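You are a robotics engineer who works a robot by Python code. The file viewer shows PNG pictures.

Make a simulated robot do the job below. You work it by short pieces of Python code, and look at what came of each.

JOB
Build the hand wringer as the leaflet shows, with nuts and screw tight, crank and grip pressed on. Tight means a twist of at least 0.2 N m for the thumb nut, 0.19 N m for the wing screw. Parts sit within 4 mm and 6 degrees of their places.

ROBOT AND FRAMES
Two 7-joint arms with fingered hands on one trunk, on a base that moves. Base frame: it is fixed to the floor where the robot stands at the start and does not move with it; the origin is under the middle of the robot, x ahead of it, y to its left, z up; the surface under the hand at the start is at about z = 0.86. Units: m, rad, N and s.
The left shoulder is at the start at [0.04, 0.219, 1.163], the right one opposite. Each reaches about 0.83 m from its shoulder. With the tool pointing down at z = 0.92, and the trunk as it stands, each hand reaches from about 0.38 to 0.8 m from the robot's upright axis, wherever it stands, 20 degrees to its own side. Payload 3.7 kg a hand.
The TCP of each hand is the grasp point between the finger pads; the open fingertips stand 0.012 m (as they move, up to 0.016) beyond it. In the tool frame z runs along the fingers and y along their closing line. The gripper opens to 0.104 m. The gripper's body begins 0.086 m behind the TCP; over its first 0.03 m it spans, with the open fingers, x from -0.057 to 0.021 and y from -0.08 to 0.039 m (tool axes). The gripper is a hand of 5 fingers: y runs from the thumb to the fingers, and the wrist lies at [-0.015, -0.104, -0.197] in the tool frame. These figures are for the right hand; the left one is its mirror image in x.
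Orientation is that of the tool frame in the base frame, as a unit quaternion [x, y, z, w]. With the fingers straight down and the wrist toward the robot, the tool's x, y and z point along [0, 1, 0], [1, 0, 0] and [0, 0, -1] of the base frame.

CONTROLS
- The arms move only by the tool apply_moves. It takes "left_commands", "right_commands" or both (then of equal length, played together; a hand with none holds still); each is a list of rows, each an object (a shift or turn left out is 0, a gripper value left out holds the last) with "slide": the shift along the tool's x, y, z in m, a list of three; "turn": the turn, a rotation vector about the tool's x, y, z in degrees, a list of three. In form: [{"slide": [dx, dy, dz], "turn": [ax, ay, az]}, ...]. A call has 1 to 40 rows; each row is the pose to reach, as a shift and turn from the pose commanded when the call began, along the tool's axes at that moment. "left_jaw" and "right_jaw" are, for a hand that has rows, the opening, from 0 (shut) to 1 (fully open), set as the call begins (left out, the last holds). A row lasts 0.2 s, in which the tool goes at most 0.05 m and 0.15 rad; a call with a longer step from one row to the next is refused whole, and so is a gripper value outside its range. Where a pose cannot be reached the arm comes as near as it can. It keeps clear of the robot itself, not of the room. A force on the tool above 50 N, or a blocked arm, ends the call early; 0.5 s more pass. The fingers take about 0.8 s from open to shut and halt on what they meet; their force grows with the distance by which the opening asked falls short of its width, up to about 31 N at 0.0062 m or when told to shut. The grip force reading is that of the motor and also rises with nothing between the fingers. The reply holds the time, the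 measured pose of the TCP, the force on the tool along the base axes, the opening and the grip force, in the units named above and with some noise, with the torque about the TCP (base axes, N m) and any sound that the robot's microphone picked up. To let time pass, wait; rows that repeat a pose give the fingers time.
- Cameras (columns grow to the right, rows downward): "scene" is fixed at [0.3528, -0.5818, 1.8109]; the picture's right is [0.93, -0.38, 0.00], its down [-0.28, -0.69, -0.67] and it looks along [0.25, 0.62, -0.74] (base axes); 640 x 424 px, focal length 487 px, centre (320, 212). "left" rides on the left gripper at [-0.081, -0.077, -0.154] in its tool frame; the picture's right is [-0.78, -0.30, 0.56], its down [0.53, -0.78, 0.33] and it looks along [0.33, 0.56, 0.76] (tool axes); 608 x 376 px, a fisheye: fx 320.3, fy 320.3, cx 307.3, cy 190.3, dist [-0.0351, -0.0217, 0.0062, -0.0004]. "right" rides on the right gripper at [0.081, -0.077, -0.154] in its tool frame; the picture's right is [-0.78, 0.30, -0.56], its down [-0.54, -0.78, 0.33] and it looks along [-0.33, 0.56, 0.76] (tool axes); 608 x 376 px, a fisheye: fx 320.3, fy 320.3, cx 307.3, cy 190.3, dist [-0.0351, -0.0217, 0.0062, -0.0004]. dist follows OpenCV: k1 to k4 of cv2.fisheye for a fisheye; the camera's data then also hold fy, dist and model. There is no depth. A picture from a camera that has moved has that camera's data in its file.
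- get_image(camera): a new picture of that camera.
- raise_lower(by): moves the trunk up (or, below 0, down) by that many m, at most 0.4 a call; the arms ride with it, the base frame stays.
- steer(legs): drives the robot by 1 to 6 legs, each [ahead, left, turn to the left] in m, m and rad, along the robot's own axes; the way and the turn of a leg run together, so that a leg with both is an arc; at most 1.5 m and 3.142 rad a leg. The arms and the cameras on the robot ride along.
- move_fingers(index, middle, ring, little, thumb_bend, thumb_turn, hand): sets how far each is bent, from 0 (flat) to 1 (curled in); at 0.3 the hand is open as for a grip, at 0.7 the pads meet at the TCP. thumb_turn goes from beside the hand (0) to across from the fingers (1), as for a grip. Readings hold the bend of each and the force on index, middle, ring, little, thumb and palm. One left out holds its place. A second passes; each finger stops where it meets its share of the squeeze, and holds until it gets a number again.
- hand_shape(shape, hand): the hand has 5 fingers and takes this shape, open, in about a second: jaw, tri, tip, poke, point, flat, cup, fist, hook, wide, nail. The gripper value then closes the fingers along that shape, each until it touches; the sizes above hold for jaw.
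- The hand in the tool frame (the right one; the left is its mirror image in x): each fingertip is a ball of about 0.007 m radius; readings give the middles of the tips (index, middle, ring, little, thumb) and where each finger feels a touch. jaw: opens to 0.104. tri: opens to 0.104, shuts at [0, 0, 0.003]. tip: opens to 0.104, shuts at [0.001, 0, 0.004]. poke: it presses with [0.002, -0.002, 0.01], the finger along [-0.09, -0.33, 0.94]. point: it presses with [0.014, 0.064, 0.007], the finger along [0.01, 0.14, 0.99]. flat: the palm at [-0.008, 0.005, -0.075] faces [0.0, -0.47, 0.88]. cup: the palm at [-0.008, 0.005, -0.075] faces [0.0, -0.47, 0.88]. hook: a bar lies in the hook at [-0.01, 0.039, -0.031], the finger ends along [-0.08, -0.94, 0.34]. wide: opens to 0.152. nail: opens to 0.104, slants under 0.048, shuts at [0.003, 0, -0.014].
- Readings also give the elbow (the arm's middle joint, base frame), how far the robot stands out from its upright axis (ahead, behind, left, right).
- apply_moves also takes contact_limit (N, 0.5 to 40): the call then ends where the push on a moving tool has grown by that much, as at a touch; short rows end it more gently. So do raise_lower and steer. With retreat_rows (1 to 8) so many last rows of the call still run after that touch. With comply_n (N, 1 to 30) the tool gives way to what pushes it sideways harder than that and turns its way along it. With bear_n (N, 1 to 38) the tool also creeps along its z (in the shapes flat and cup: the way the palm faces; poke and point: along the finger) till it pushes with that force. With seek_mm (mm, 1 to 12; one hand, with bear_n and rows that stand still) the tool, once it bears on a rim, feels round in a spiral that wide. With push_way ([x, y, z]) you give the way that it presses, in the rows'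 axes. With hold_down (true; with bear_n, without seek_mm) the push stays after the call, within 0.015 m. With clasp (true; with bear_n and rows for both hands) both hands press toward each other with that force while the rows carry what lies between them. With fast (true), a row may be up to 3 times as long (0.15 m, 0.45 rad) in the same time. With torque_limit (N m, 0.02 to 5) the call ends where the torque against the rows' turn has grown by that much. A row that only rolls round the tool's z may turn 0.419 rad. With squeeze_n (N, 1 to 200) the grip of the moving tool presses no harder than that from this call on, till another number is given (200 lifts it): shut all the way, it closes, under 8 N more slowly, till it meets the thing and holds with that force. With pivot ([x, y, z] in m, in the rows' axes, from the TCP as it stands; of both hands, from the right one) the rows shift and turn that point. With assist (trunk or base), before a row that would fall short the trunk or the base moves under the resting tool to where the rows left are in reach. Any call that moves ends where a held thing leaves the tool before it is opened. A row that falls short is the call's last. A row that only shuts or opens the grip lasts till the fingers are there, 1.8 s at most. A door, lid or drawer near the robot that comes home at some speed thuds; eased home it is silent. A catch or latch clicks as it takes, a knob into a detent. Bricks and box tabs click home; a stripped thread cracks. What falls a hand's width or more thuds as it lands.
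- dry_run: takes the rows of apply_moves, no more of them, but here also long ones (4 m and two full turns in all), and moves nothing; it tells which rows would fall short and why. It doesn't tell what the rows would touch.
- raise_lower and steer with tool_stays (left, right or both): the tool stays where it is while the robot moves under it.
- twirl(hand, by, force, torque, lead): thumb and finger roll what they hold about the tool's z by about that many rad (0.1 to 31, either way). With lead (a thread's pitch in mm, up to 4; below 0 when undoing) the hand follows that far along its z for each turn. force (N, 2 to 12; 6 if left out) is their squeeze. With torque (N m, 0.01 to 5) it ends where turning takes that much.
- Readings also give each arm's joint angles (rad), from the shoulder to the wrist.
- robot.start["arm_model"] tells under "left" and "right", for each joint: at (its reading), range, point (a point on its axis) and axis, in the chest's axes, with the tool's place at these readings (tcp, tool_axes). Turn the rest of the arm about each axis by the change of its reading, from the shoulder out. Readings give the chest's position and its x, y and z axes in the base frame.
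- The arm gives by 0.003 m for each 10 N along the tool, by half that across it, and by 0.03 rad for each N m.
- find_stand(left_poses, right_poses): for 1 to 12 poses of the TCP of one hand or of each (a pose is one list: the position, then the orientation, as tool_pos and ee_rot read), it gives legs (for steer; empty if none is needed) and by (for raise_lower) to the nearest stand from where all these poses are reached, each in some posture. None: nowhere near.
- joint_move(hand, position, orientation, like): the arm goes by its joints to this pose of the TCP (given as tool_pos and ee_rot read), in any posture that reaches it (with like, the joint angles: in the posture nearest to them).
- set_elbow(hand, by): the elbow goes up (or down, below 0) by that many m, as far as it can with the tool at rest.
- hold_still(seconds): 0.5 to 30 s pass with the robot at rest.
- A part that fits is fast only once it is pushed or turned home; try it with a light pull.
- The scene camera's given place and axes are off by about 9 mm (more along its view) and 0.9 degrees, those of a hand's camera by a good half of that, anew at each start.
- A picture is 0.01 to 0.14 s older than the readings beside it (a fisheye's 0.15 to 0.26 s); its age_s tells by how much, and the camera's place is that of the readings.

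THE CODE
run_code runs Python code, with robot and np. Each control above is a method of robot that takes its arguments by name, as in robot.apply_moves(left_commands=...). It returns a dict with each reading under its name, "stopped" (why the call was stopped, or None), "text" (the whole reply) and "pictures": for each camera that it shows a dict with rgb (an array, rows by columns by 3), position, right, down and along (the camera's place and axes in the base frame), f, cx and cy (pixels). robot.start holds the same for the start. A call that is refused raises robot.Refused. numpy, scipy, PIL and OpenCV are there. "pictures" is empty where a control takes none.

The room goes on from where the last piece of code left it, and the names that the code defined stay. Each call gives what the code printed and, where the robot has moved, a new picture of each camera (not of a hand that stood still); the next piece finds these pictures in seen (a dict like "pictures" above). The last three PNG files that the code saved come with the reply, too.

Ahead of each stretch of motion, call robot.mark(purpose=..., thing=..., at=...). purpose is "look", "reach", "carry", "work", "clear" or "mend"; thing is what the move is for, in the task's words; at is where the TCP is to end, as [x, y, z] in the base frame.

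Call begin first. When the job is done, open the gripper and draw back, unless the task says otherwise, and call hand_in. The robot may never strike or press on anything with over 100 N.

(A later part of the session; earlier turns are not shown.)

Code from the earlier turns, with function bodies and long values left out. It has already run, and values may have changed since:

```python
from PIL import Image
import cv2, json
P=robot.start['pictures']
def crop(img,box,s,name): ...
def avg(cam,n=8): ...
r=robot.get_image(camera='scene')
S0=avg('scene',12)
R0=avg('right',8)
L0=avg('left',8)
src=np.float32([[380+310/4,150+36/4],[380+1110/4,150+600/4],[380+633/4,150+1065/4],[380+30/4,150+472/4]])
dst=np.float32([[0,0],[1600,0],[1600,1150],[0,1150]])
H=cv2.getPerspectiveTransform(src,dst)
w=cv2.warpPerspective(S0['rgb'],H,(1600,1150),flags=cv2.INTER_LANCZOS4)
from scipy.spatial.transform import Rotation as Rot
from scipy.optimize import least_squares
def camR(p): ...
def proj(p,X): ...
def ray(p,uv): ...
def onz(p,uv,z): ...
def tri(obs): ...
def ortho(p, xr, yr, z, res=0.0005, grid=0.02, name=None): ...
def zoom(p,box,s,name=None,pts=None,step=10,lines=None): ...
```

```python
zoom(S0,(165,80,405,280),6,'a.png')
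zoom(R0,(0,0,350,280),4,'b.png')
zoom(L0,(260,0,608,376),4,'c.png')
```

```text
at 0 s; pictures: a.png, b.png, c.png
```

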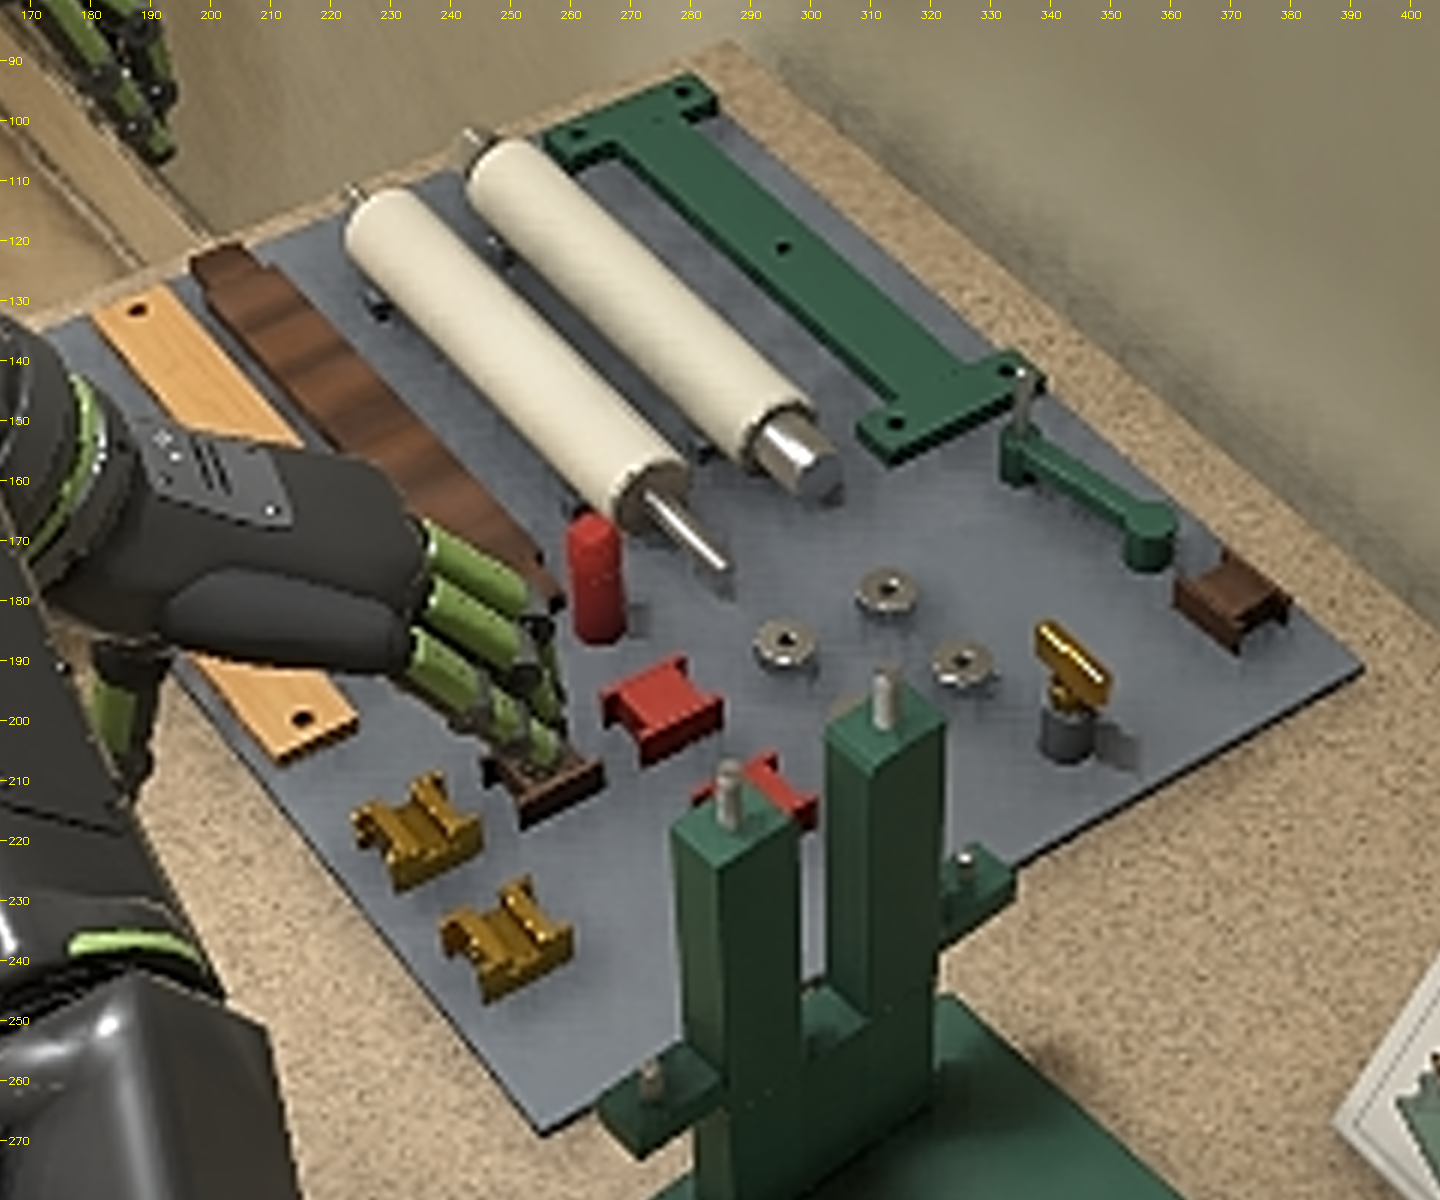

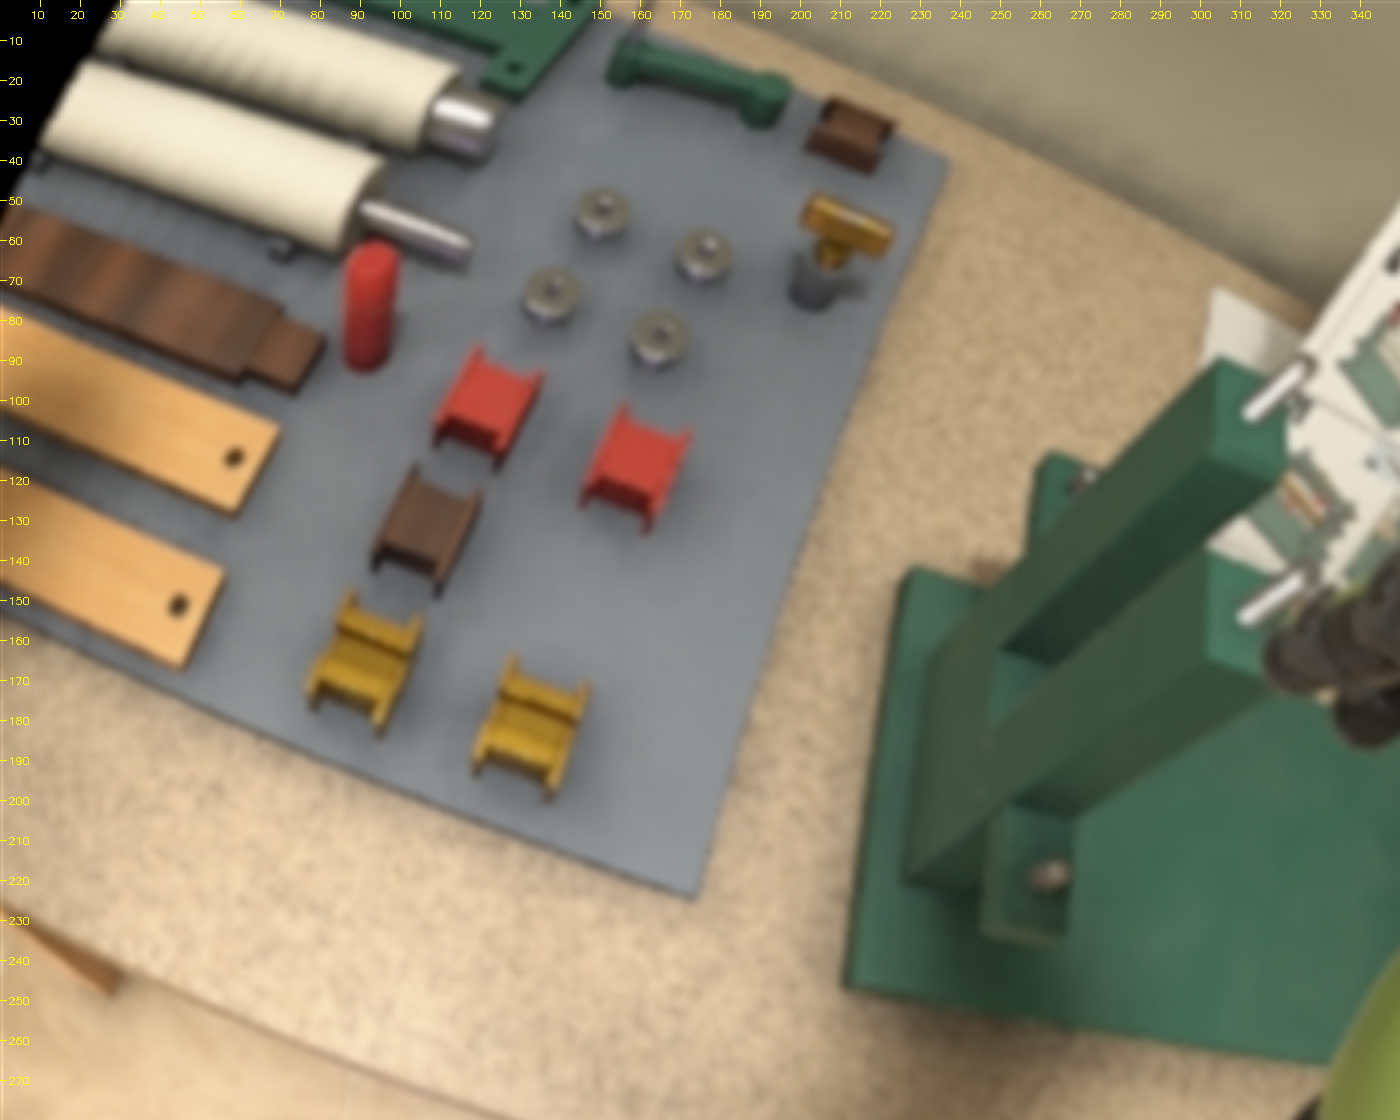

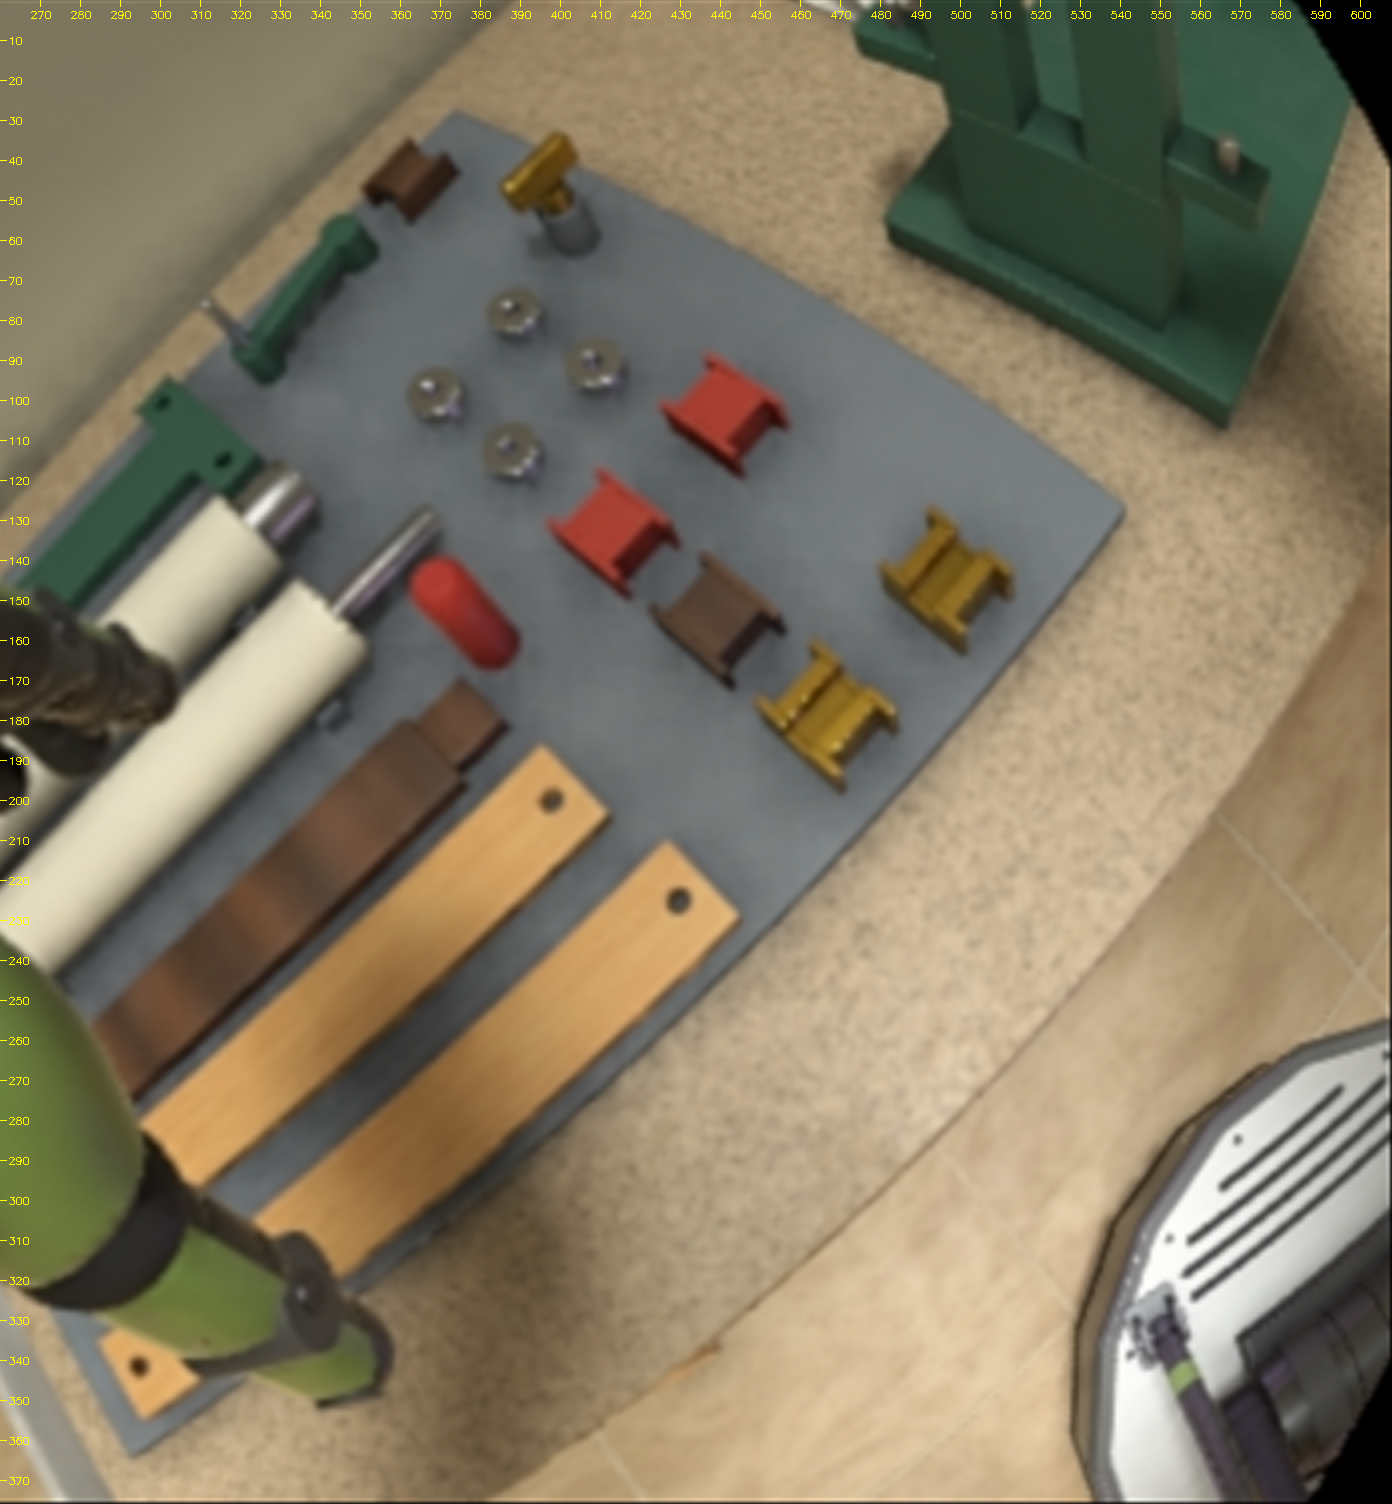

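```python
VIEWS={}; OBS=[]
def addview(n,p,cam): VIEWS[n]=dict(p,cam=cam)
def addobs(v,box,s,d,sig=0.6):
    for k,uv in d.items():
        global OBS
        OBS=[o for o in OBS if not(o[0]==v and o[1]==k)]
        OBS.append((v,k,np.array([box[0]+uv[0]/s,box[1]+uv[1]/s]),sig))
addview('S0',S0,'scene'); addview('R0',R0,'right'); addview('L0',L0,'left')
addobs('S0',(165,80),6,dict(matNR=(543,1131),matFR=(1363,666),b1hR=(302,718),b1NR=(281,757),b1FR=(357,714),tNR=(896,423),tFR=(1006,370),nA=(786,639),nB=(887,589),nC=(962,661),sLN=(729,765),sLF=(886,672),pLN=(652,1067),pLF=(966,853),cpin=(1025,372)))
addobs('S0',(250,180),5,dict(bLN=(70,535),bLF=(371,328)))
addobs('R0',(0,0),4,dict(matNR=(696,897),matFR=(949,162),b1hR=(178,605),b2hR=(234,457),b1NR=(182,667),b1FR=(225,572),tNR=(515,68),tFR=(577,2),nA=(553,289),nB=(604,208),nC=(707,251),nD=(661,335),sLN=(1312,580),sLF=(1308,366),pLN=(1055,873),pLF=(1088,475),bLN=(848,985),bLF=(912,568)))
addobs('L0',(260,0),4,dict(matNR=(1126,510),matFR=(457,111),b1hR=(679,900),b2hR=(551,800),b1NR=(740,914),b1FR=(668,841),tNR=(223,461),tFR=(162,403),nA=(511,447),nB=(433,388),nC=(512,307),nD=(594,360),pLN=(1227,142),bLN=(1226,405),bLF=(888,214),cpin=(205,303)))
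CAL={c:np.zeros(6) for c in ['scene','left','right']}
def corr(p,cam=None,e=None,ev=None):
    if e is None: e=CAL[cam or p['cam']]
    R=camR(p); q=dict(p)
    pos=p['position']+R@e[:3]; R2=R@Rot.from_rotvec(e[3:]).as_matrix()
    if ev is not None:
        pos=pos+ev[:3]; R2=Rot.from_rotvec(ev[3:]).as_matrix()@R2
    q['position']=pos; q['right'],q['down'],q['along']=R2.T
    return q
PTS={}; EV={}; EXTRA=[]
def V(n): return corr(VIEWS[n],ev=EV.get(n))
def bundle(verbose=True):
    cnt={}
    for v,k,uv,s in OBS: cnt.setdefault(k,[]).append((v,uv))
    names=[k for k in cnt if len(cnt[k])>=2]
    vs=[v for v in VIEWS if VIEWS[v]['cam']!='scene' and any(o[0]==v for o in OBS)]
    X0=[PTS[k] if k in PTS else tri([(V(v),uv) for v,uv in cnt[k]])[0] for k in names]
    cams=['scene','left','right']
    x0=np.concatenate([np.concatenate([CAL[c] for c in cams]),np.concatenate([EV.get(v,np.zeros(6)) for v in vs]),np.ravel(X0)])
    byv={}
    for o in OBS:
        if o[1] in names: byv.setdefault(o[0],[]).append(o)
    ix={k:i for i,k in enumerate(names)}
    def unpack(x):
        C={c:x[6*i:6*i+6] for i,c in enumerate(cams)}
        E={v:x[18+6*i:24+6*i] for i,v in enumerate(vs)}
        return C,E,x[18+6*len(vs):].reshape(-1,3)
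    def res(x,detail=False):
        C,E,X=unpack(x); r=[]; det=[]
        for v,os in byv.items():
            q=corr(VIEWS[v],e=C[VIEWS[v]['cam']],ev=E.get(v))
            d=proj(q,X[[ix[o[1]] for o in os]])-np.array([o[2] for o in os])
            r.append((d/np.array([o[3] for o in os])[:,None]).ravel())
            if detail: det+=[(v,o[1],np.round(dd,1)) for o,dd in zip(os,d)]
        if detail: return det
        r.append(C['scene']/np.array([.006,.006,.009,.011,.011,.011]))
        for c in ['left','right']: r.append(C[c]/np.array([.0035,.0035,.005,.006,.006,.006]))
        for v in vs: r.append(E[v]/np.array([.0006]*3+[.0015]*3))
        Pn={k:X[i] for k,i in ix.items()}
        for f in EXTRA: r.append(np.atleast_1d(f(Pn,C)))
        return np.concatenate(r)
    s=least_squares(res,x0,loss='soft_l1',f_scale=2.0,x_scale=0.003)
    C,E,X=unpack(s.x); CAL.update({c:C[c].copy() for c in C}); EV.update(E)
    for k,i in ix.items(): PTS[k]=X[i].copy()
    if verbose:
        for c in cams: print(c,CAL[c][:3]*1000,np.degrees(CAL[c][3:]))
        det=res(s.x,True); print('rms',np.sqrt(np.mean([d[2]**2 for d in det])),[d for d in det if np.abs(d[2]).max()>1.2])
        for k in names: print(k,np.round(PTS[k]*1000,1),end='; ')
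EXTRA.append(lambda P,C:np.array([P['matNR'][2]-P['matFR'][2],P['sLN'][2]-P['sLF'][2],P['pLN'][2]-P['pLF'][2],P['bLN'][2]-P['bLF'][2],P['tNR'][2]-P['tFR'][2],P['nA'][2]-P['nB'][2],P['nA'][2]-P['nC'][2],P['nA'][2]-P['nD'][2],P['b1hR'][2]-P['b2hR'][2]])/0.0005)
bundle()
```

```text
scene [2.4995 1.2574 4.1872] [-0.4737  1.4797 -0.2073]
left [-1.9626  0.1968 -2.3486] [-0.1406 -0.264  -0.009 ]
right [-0.0281  1.3743  1.7166] [-0.1721  0.1336 -0.0323]
rms 0.2856022189181667 []
matNR [496.3  84.6 851.3]; matFR [921.6 189.8 851.3]; b1hR [465.5 323.9 866.3]; b1NR [449.4 306.9 863.3]; b1FR [487.9 316.8 865.3]; tNR [781.4 407.3 866. ]; tFR [847.6 422.9 866. ]; nA [677.2 286.  870.7]; nB [732.1 299.4 870.7]; nC [745.6 244.9 870.6]; sLN [ 555.5   13.1 1114.6]; sLF [ 619.7   35.7 1114.6]; pLN [519.    1.1 987. ]; pLF [658.7  50.4 987. ]; cpin [828.3 364.7 917.1]; bLN [495.4  19.  866.9]; bLF [667.7  75.8 866.9]; b2hR [527.3 348.4 866.3]; nD [690.4 231.6 870.7];
at 0 s; pictures: none, as the robot has not moved
```

```python
zoom(S0,(255,185,345,300),10,'a.png')
zoom(S0,(355,275,445,410),10,'b.png')
```

```text
at 0 s; pictures: a.png, b.png
```

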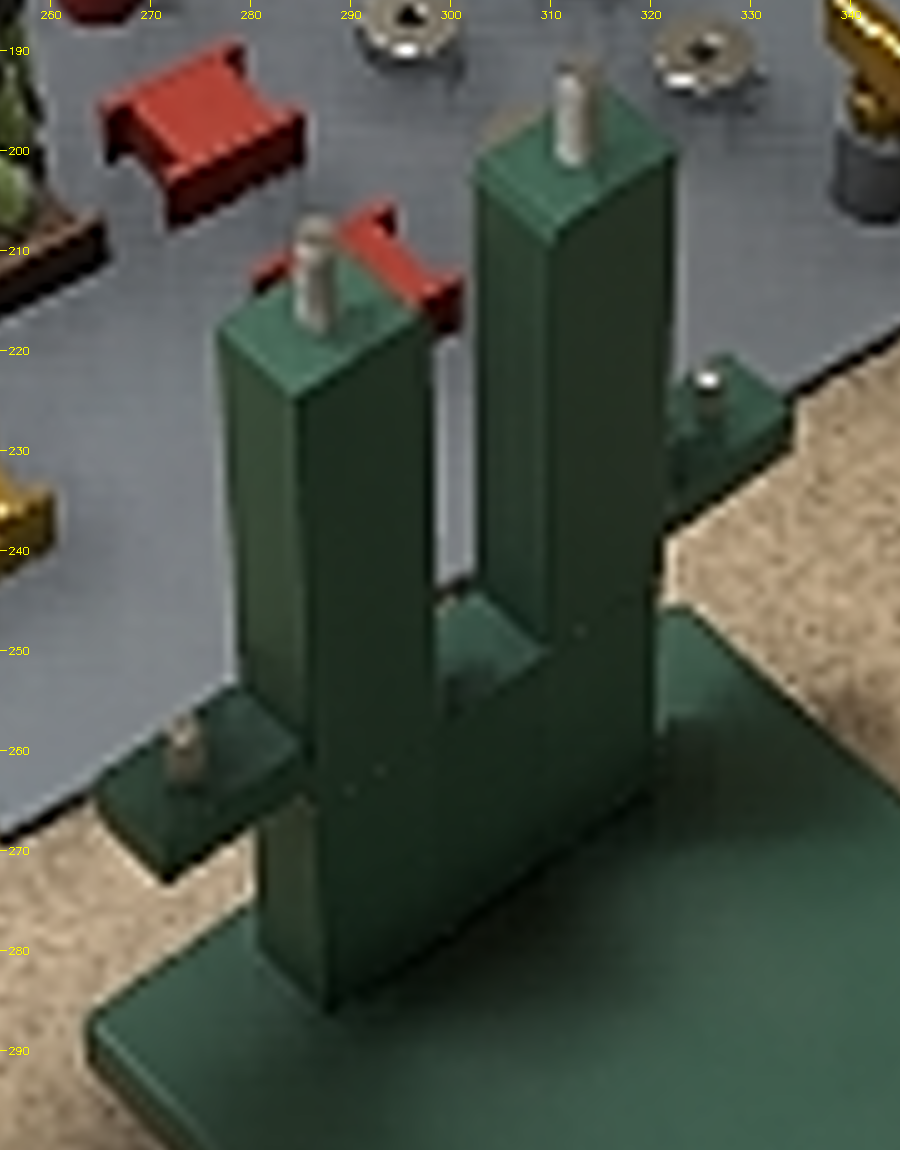

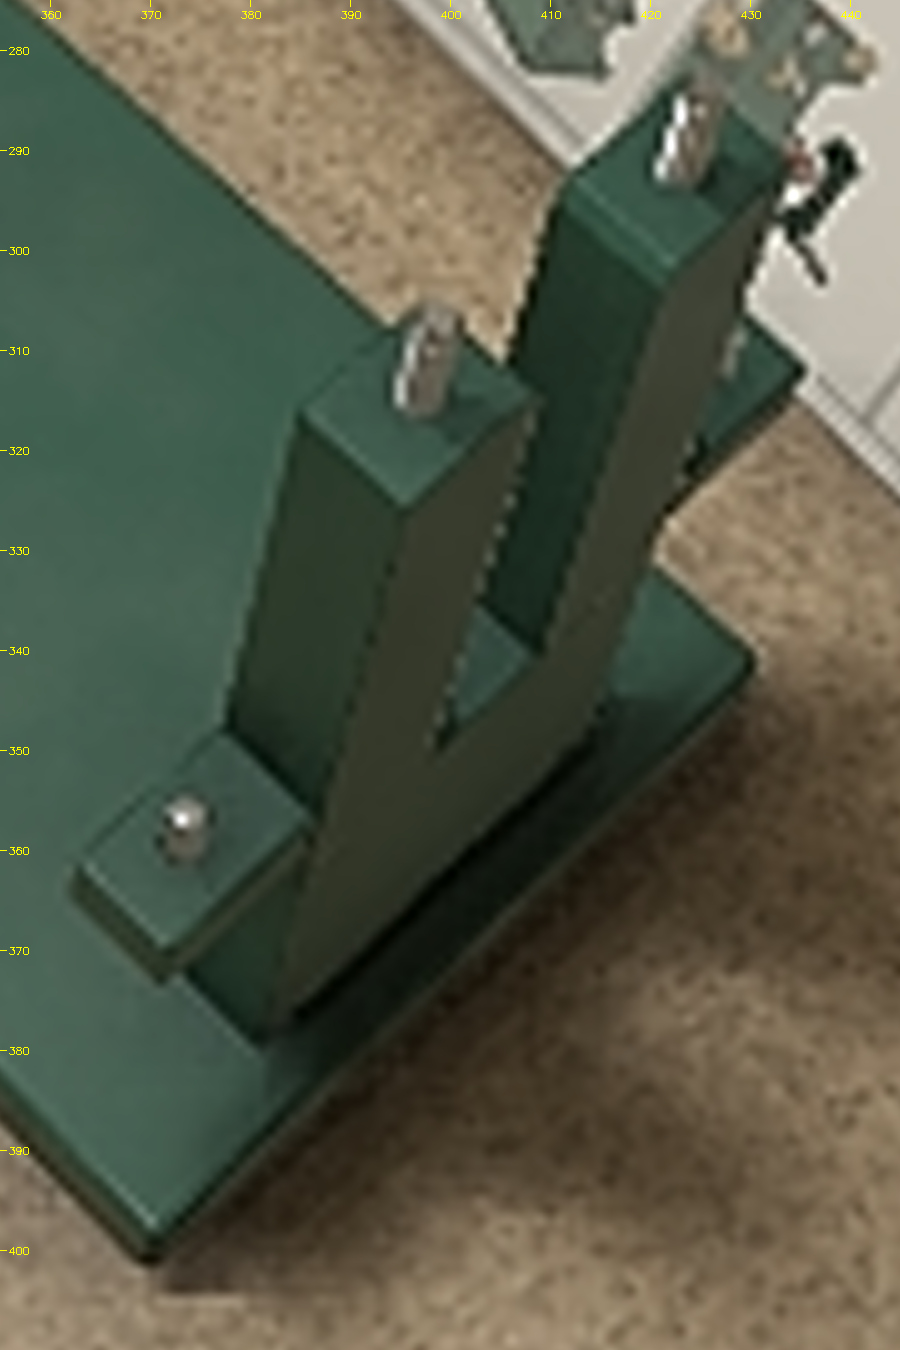

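```python
FN=['cx','cy','yaw','zb','Lb','Wb','uc','t','vs','vo','zt','zs','zk','vk','zst','vst','zp','vp']
F=dict(cx=0.635,cy=-0.11,yaw=np.radians(19.3),zb=0.867,Lb=0.165,Wb=0.09,uc=0.14,t=0.015,vs=0.017,vo=0.05,zt=1.09,zs=0.95,zk=0.975,vk=0.095,zst=1.114,vst=0.034,zp=0.987,vp=0.074)
def fw(u,v,z,F_=None):
    F_=F_ or F; c,s=np.cos(F_['yaw']),np.sin(F_['yaw'])
    return np.array([F_['cx']+v*c+u*s,F_['cy']+v*s-u*c,z])
def wf(X,F_=None):
    F_=F_ or F; c,s=np.cos(F_['yaw']),np.sin(F_['yaw']); dx,dy=X[0]-F_['cx'],X[1]-F_['cy']
    return np.array([dx*s-dy*c,dx*c+dy*s,X[2]])
FO=[]
def addf(v,box,s,L):
    for e,uv in L: FO.append((v,compile(e,'e','eval'),np.array([box[0]+uv[0]/s,box[1]+uv[1]/s]),e))
addf('S0',(255,185),10,[('-uc-t,-vo,zt',(217,330)),('-uc+t,-vo,zt',(298,398)),('-uc+t,-vs,zt',(432,318)),('-uc-t,vs,zt',(475,163)),('-uc+t,vs,zt',(555,238)),('-uc+t,vo,zt',(676,152)),
 ('-uc+t,vs,zs',(550,652)),('-uc-t,vs,zs',(478,590)),('-uc+t,-vo,zb',(330,1012)),('-uc-t,-vo,zb',(258,942)),('-uc+t,vo,zb',(652,795)),('-Lb,-Wb,zb',(85,1020)),('-Lb,Wb,zb',(682,600)),
 ('-uc,-vst,zst',(315,226)),('-uc,vst,zst',(574,72)),('-uc,-vst,zt',(317,322)),('-uc,vst,zt',(574,158)),('-uc,-vp,zp',(185,728)),('-uc,vp,zp',(708,375)),('-uc+t,-vo,zk',(308,745)),('-uc-t,-vo,zk',(238,680)),('-uc-t,-vk,zk',(92,778)),('-uc+t,vk,zk',(796,408)),('-uc-t,vk,zk',(728,350))])
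addf('S0',(355,275),10,[('uc-t,-vo,zt',(298,408)),('uc+t,-vo,zt',(404,510)),('uc+t,-vs,zt',(541,393)),('uc-t,vs,zt',(560,182)),('uc+t,vs,zt',(668,275)),('uc+t,vs,zs',(545,657)),('uc+t,-vs,zs',(435,755)),
 ('uc+t,-vo,zb',(268,1048)),('Lb,-Wb,zb',(152,1238)),('Lb,Wb,zb',(757,655)),('uc,-vst,zst',(440,318)),('uc,vst,zst',(703,92)),('uc,-vst,zt',(418,402)),('uc,vst,zt',(680,172)),('uc,-vp,zp',(187,815)),
 ('uc-t,-vo,zk',(228,725)),('uc+t,-vo,zk',(318,820)),('uc-t,-vk,zk',(75,865)),('uc+t,-vk,zk',(165,958)),('uc+t,vk,zk',(806,368))])
addf('R0',(0,0),4,[('-uc,-vst,zst',(1312,580)),('-uc,vst,zst',(1308,366)),('-uc,-vst,zt',(1247,617)),('-uc,vst,zt',(1251,413)),('-uc,-vp,zp',(1055,873)),('-uc,vp,zp',(1088,475)),('-Lb,-Wb,zb',(848,985)),('-Lb,Wb,zb',(912,568)),('-uc-t,vo,zt',(1220,355)),('-uc-t,vs,zt',(1210,458)),('-uc+t,vs,zt',(1283,482)),('-uc-t,-vs,zt',(1207,550)),('-uc-t,-vo,zt',(1207,657)),('-uc-t,vs,zs',(1000,648)),('-uc-t,-vo,zb',(905,878))])
addf('L0',(260,0),4,[('-uc,-vp,zp',(1227,142)),('-Lb,-Wb,zb',(1226,405)),('-Lb,Wb,zb',(888,214)),('-uc-t,vs,zs',(1020,135)),('-uc-t,-vs,zs',(1087,165)),('-uc-t,-vo,zb',(1163,332))])
def fitframe(free=FN):
    vv={v:V(v) for v in set(o[0] for o in FO)}
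    def res(x):
        G=dict(F); G.update(zip(free,x))
        return np.concatenate([proj(vv[v],fw(*eval(e,{},G),G))-uv for v,e,uv,_ in FO])
    s=least_squares(res,[F[k] for k in free],loss='soft_l1',f_scale=0.7,x_scale=0.01)
    F.update(zip(free,s.x)); r=res(s.x).reshape(-1,2)
    print('rms',np.sqrt((r**2).mean()),[(o[0],o[3],np.round(d,1)) for o,d in zip(FO,r) if np.abs(d).max()>1.3])
    print({k:round(float(F[k]*(1000 if k!='yaw' else 180/np.pi)),1) for k in FN})
fitframe()
def boxl(u0,u1,v0,v1,z0,z1,f=fw):
    L=[]
    for z in(z0,z1):
        c=[f(u0,v0,z),f(u1,v0,z),f(u1,v1,z),f(u0,v1,z)]
        L+=[(c[i],c[(i+1)%4]) for i in range(4)]
    for u in(u0,u1):
        for v in(v0,v1): L.append((f(u,v,z0),f(u,v,z1)))
    return L
def framelines():
    G=F; L=boxl(-G['Lb'],G['Lb'],-G['Wb'],G['Wb'],G['zb'],G['zb'])
    for su in(-1,1):
        for sv in(-1,1):
            L+=boxl(su*G['uc']-G['t'],su*G['uc']+G['t'],sv*G['vs'],sv*G['vo'],G['zs'],G['zt'])
            L.append((fw(su*G['uc'],sv*G['vst'],G['zt']),fw(su*G['uc'],sv*G['vst'],G['zst'])))
            L.append((fw(su*G['uc'],sv*G['vp'],G['zk']),fw(su*G['uc'],sv*G['vp'],G['zp'])))
    return L
zoom(V('S0'),(250,180,450,410),5,'a.png',lines=framelines())
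ortho(V('L0'),(0.42,0.94),(0.06,0.5),0.868,res=0.0004,name='b.png')
ortho(V('S0'),(0.36,0.94),(0.1,0.74),0.866,res=0.0005,name='c.png')
```

```text
rms 0.606017099621782 [('S0', '-uc+t,vo,zb', array([ 0.1, -1.4])), ('R0', '-uc-t,vo,zt', array([-0.7,  1.4])), ('R0', '-uc-t,vs,zt', array([ 0.7, -1.9])), ('R0', '-uc-t,-vo,zb', array([-2.4,  2. ])), ('L0', '-Lb,-Wb,zb', array([1.3, 0. ]))]
{'cx': 634.9, 'cy': -111.5, 'yaw': 18.9, 'zb': 869.5, 'Lb': 168.5, 'Wb': 90.8, 'uc': 144.1, 't': 12.0, 'vs': 16.0, 'vo': 49.5, 'zt': 1087.4, 'zs': 949.7, 'zk': 972.8, 'vk': 90.1, 'zst': 1114.1, 'vst': 33.8, 'zp': 987.5, 'vp': 73.7}
at 0 s; pictures: a.png, b.png, c.png
```

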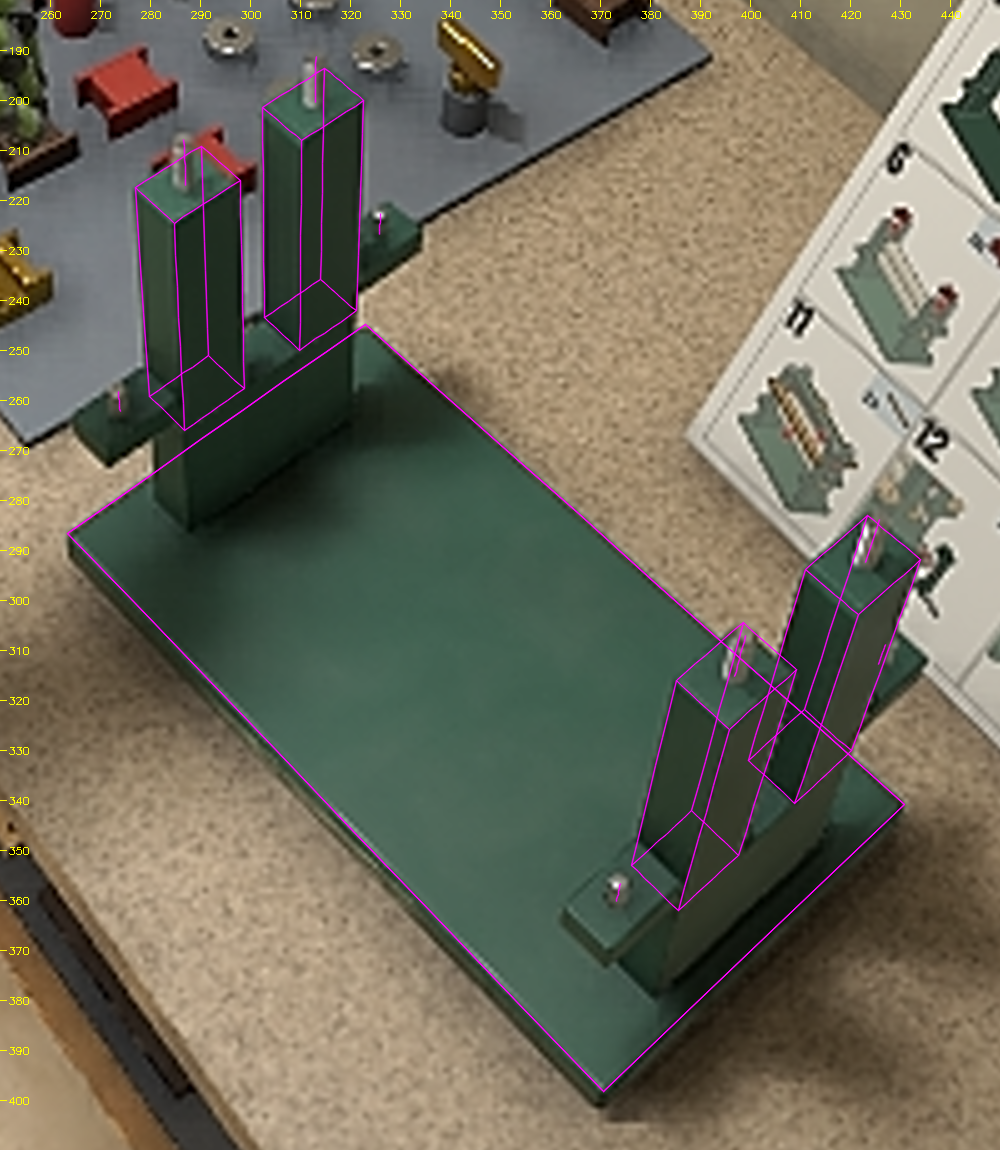

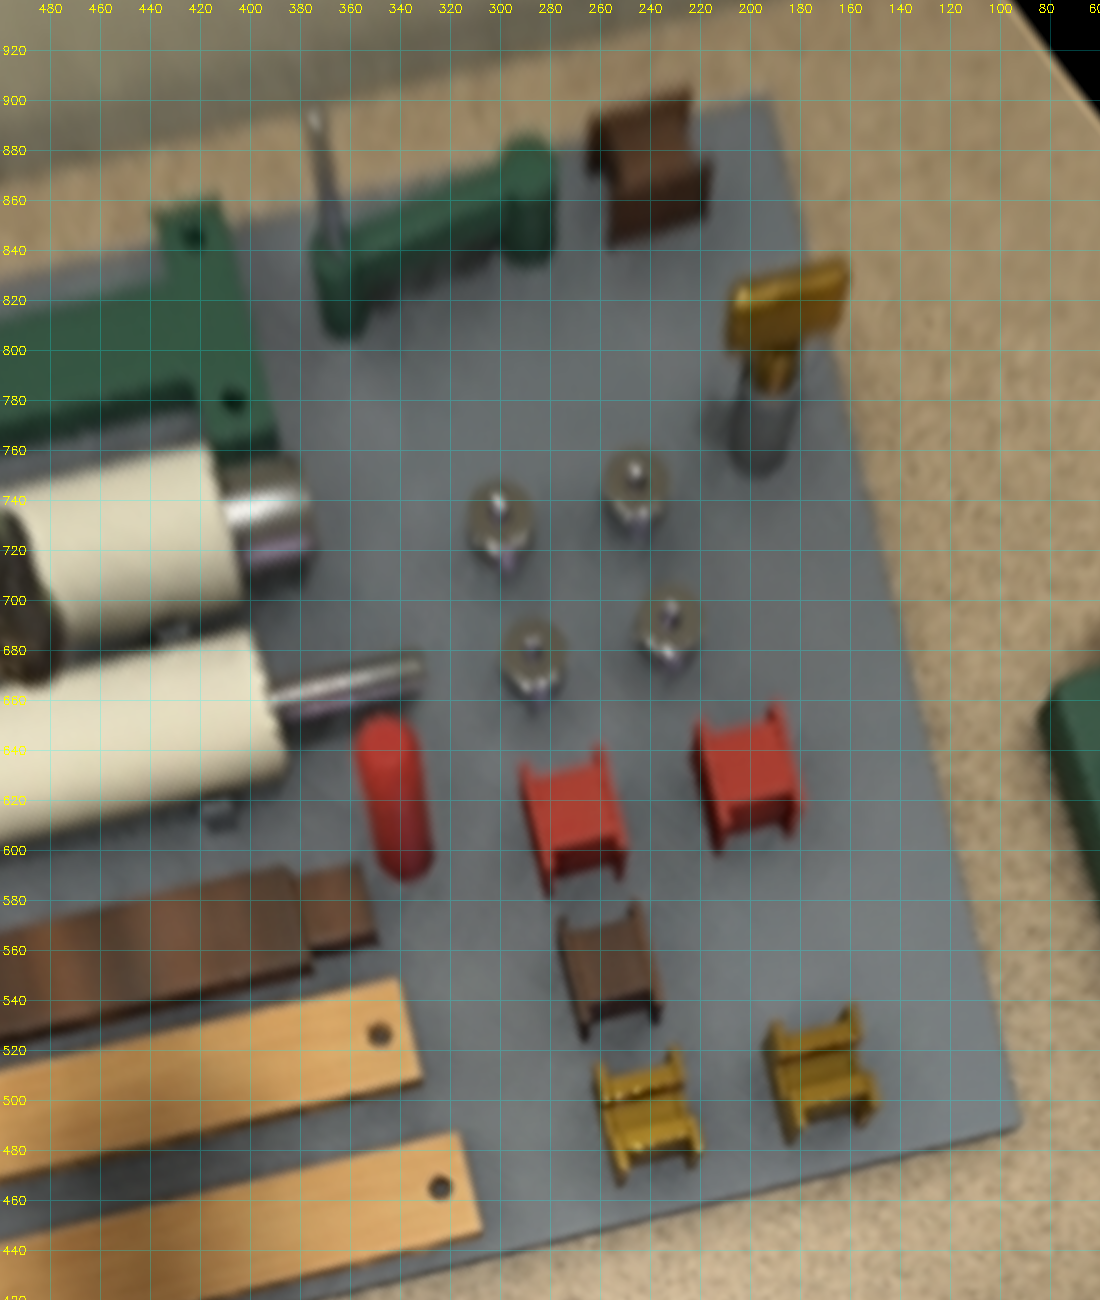

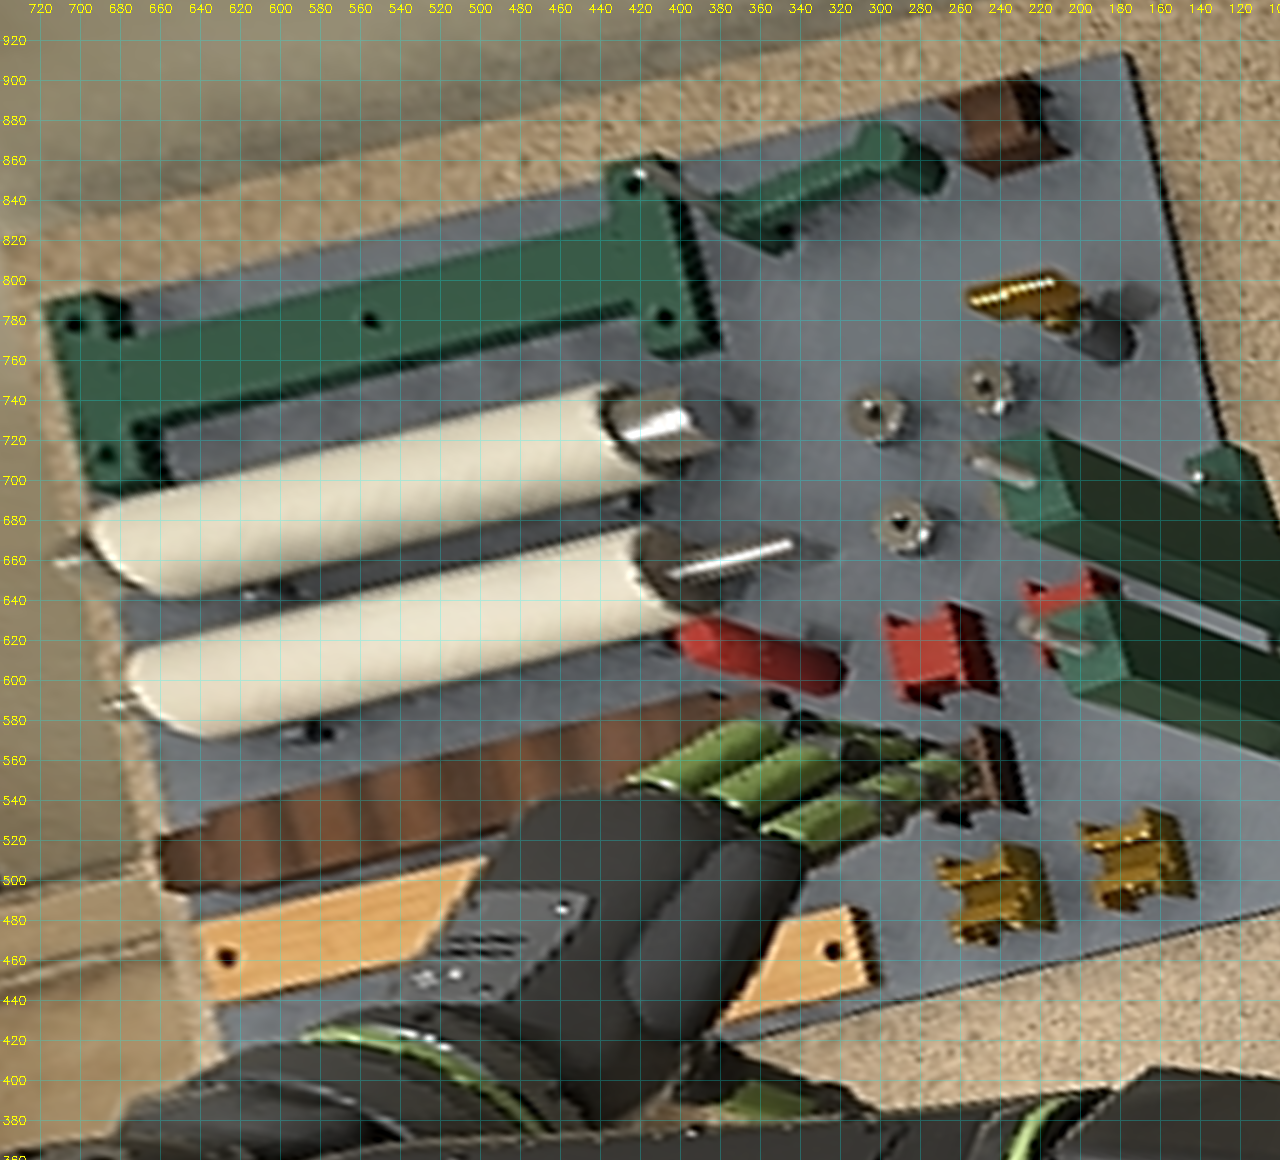

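```python
zoom(S0,(0,0,640,424),2.4,'a.png',step=20)
zoom(R0,(0,0,608,376),2.5,'b.png',step=20)
zoom(L0,(0,0,608,376),2.5,'c.png',step=20)
```

```text
at 0 s; pictures: a.png, b.png, c.png
```

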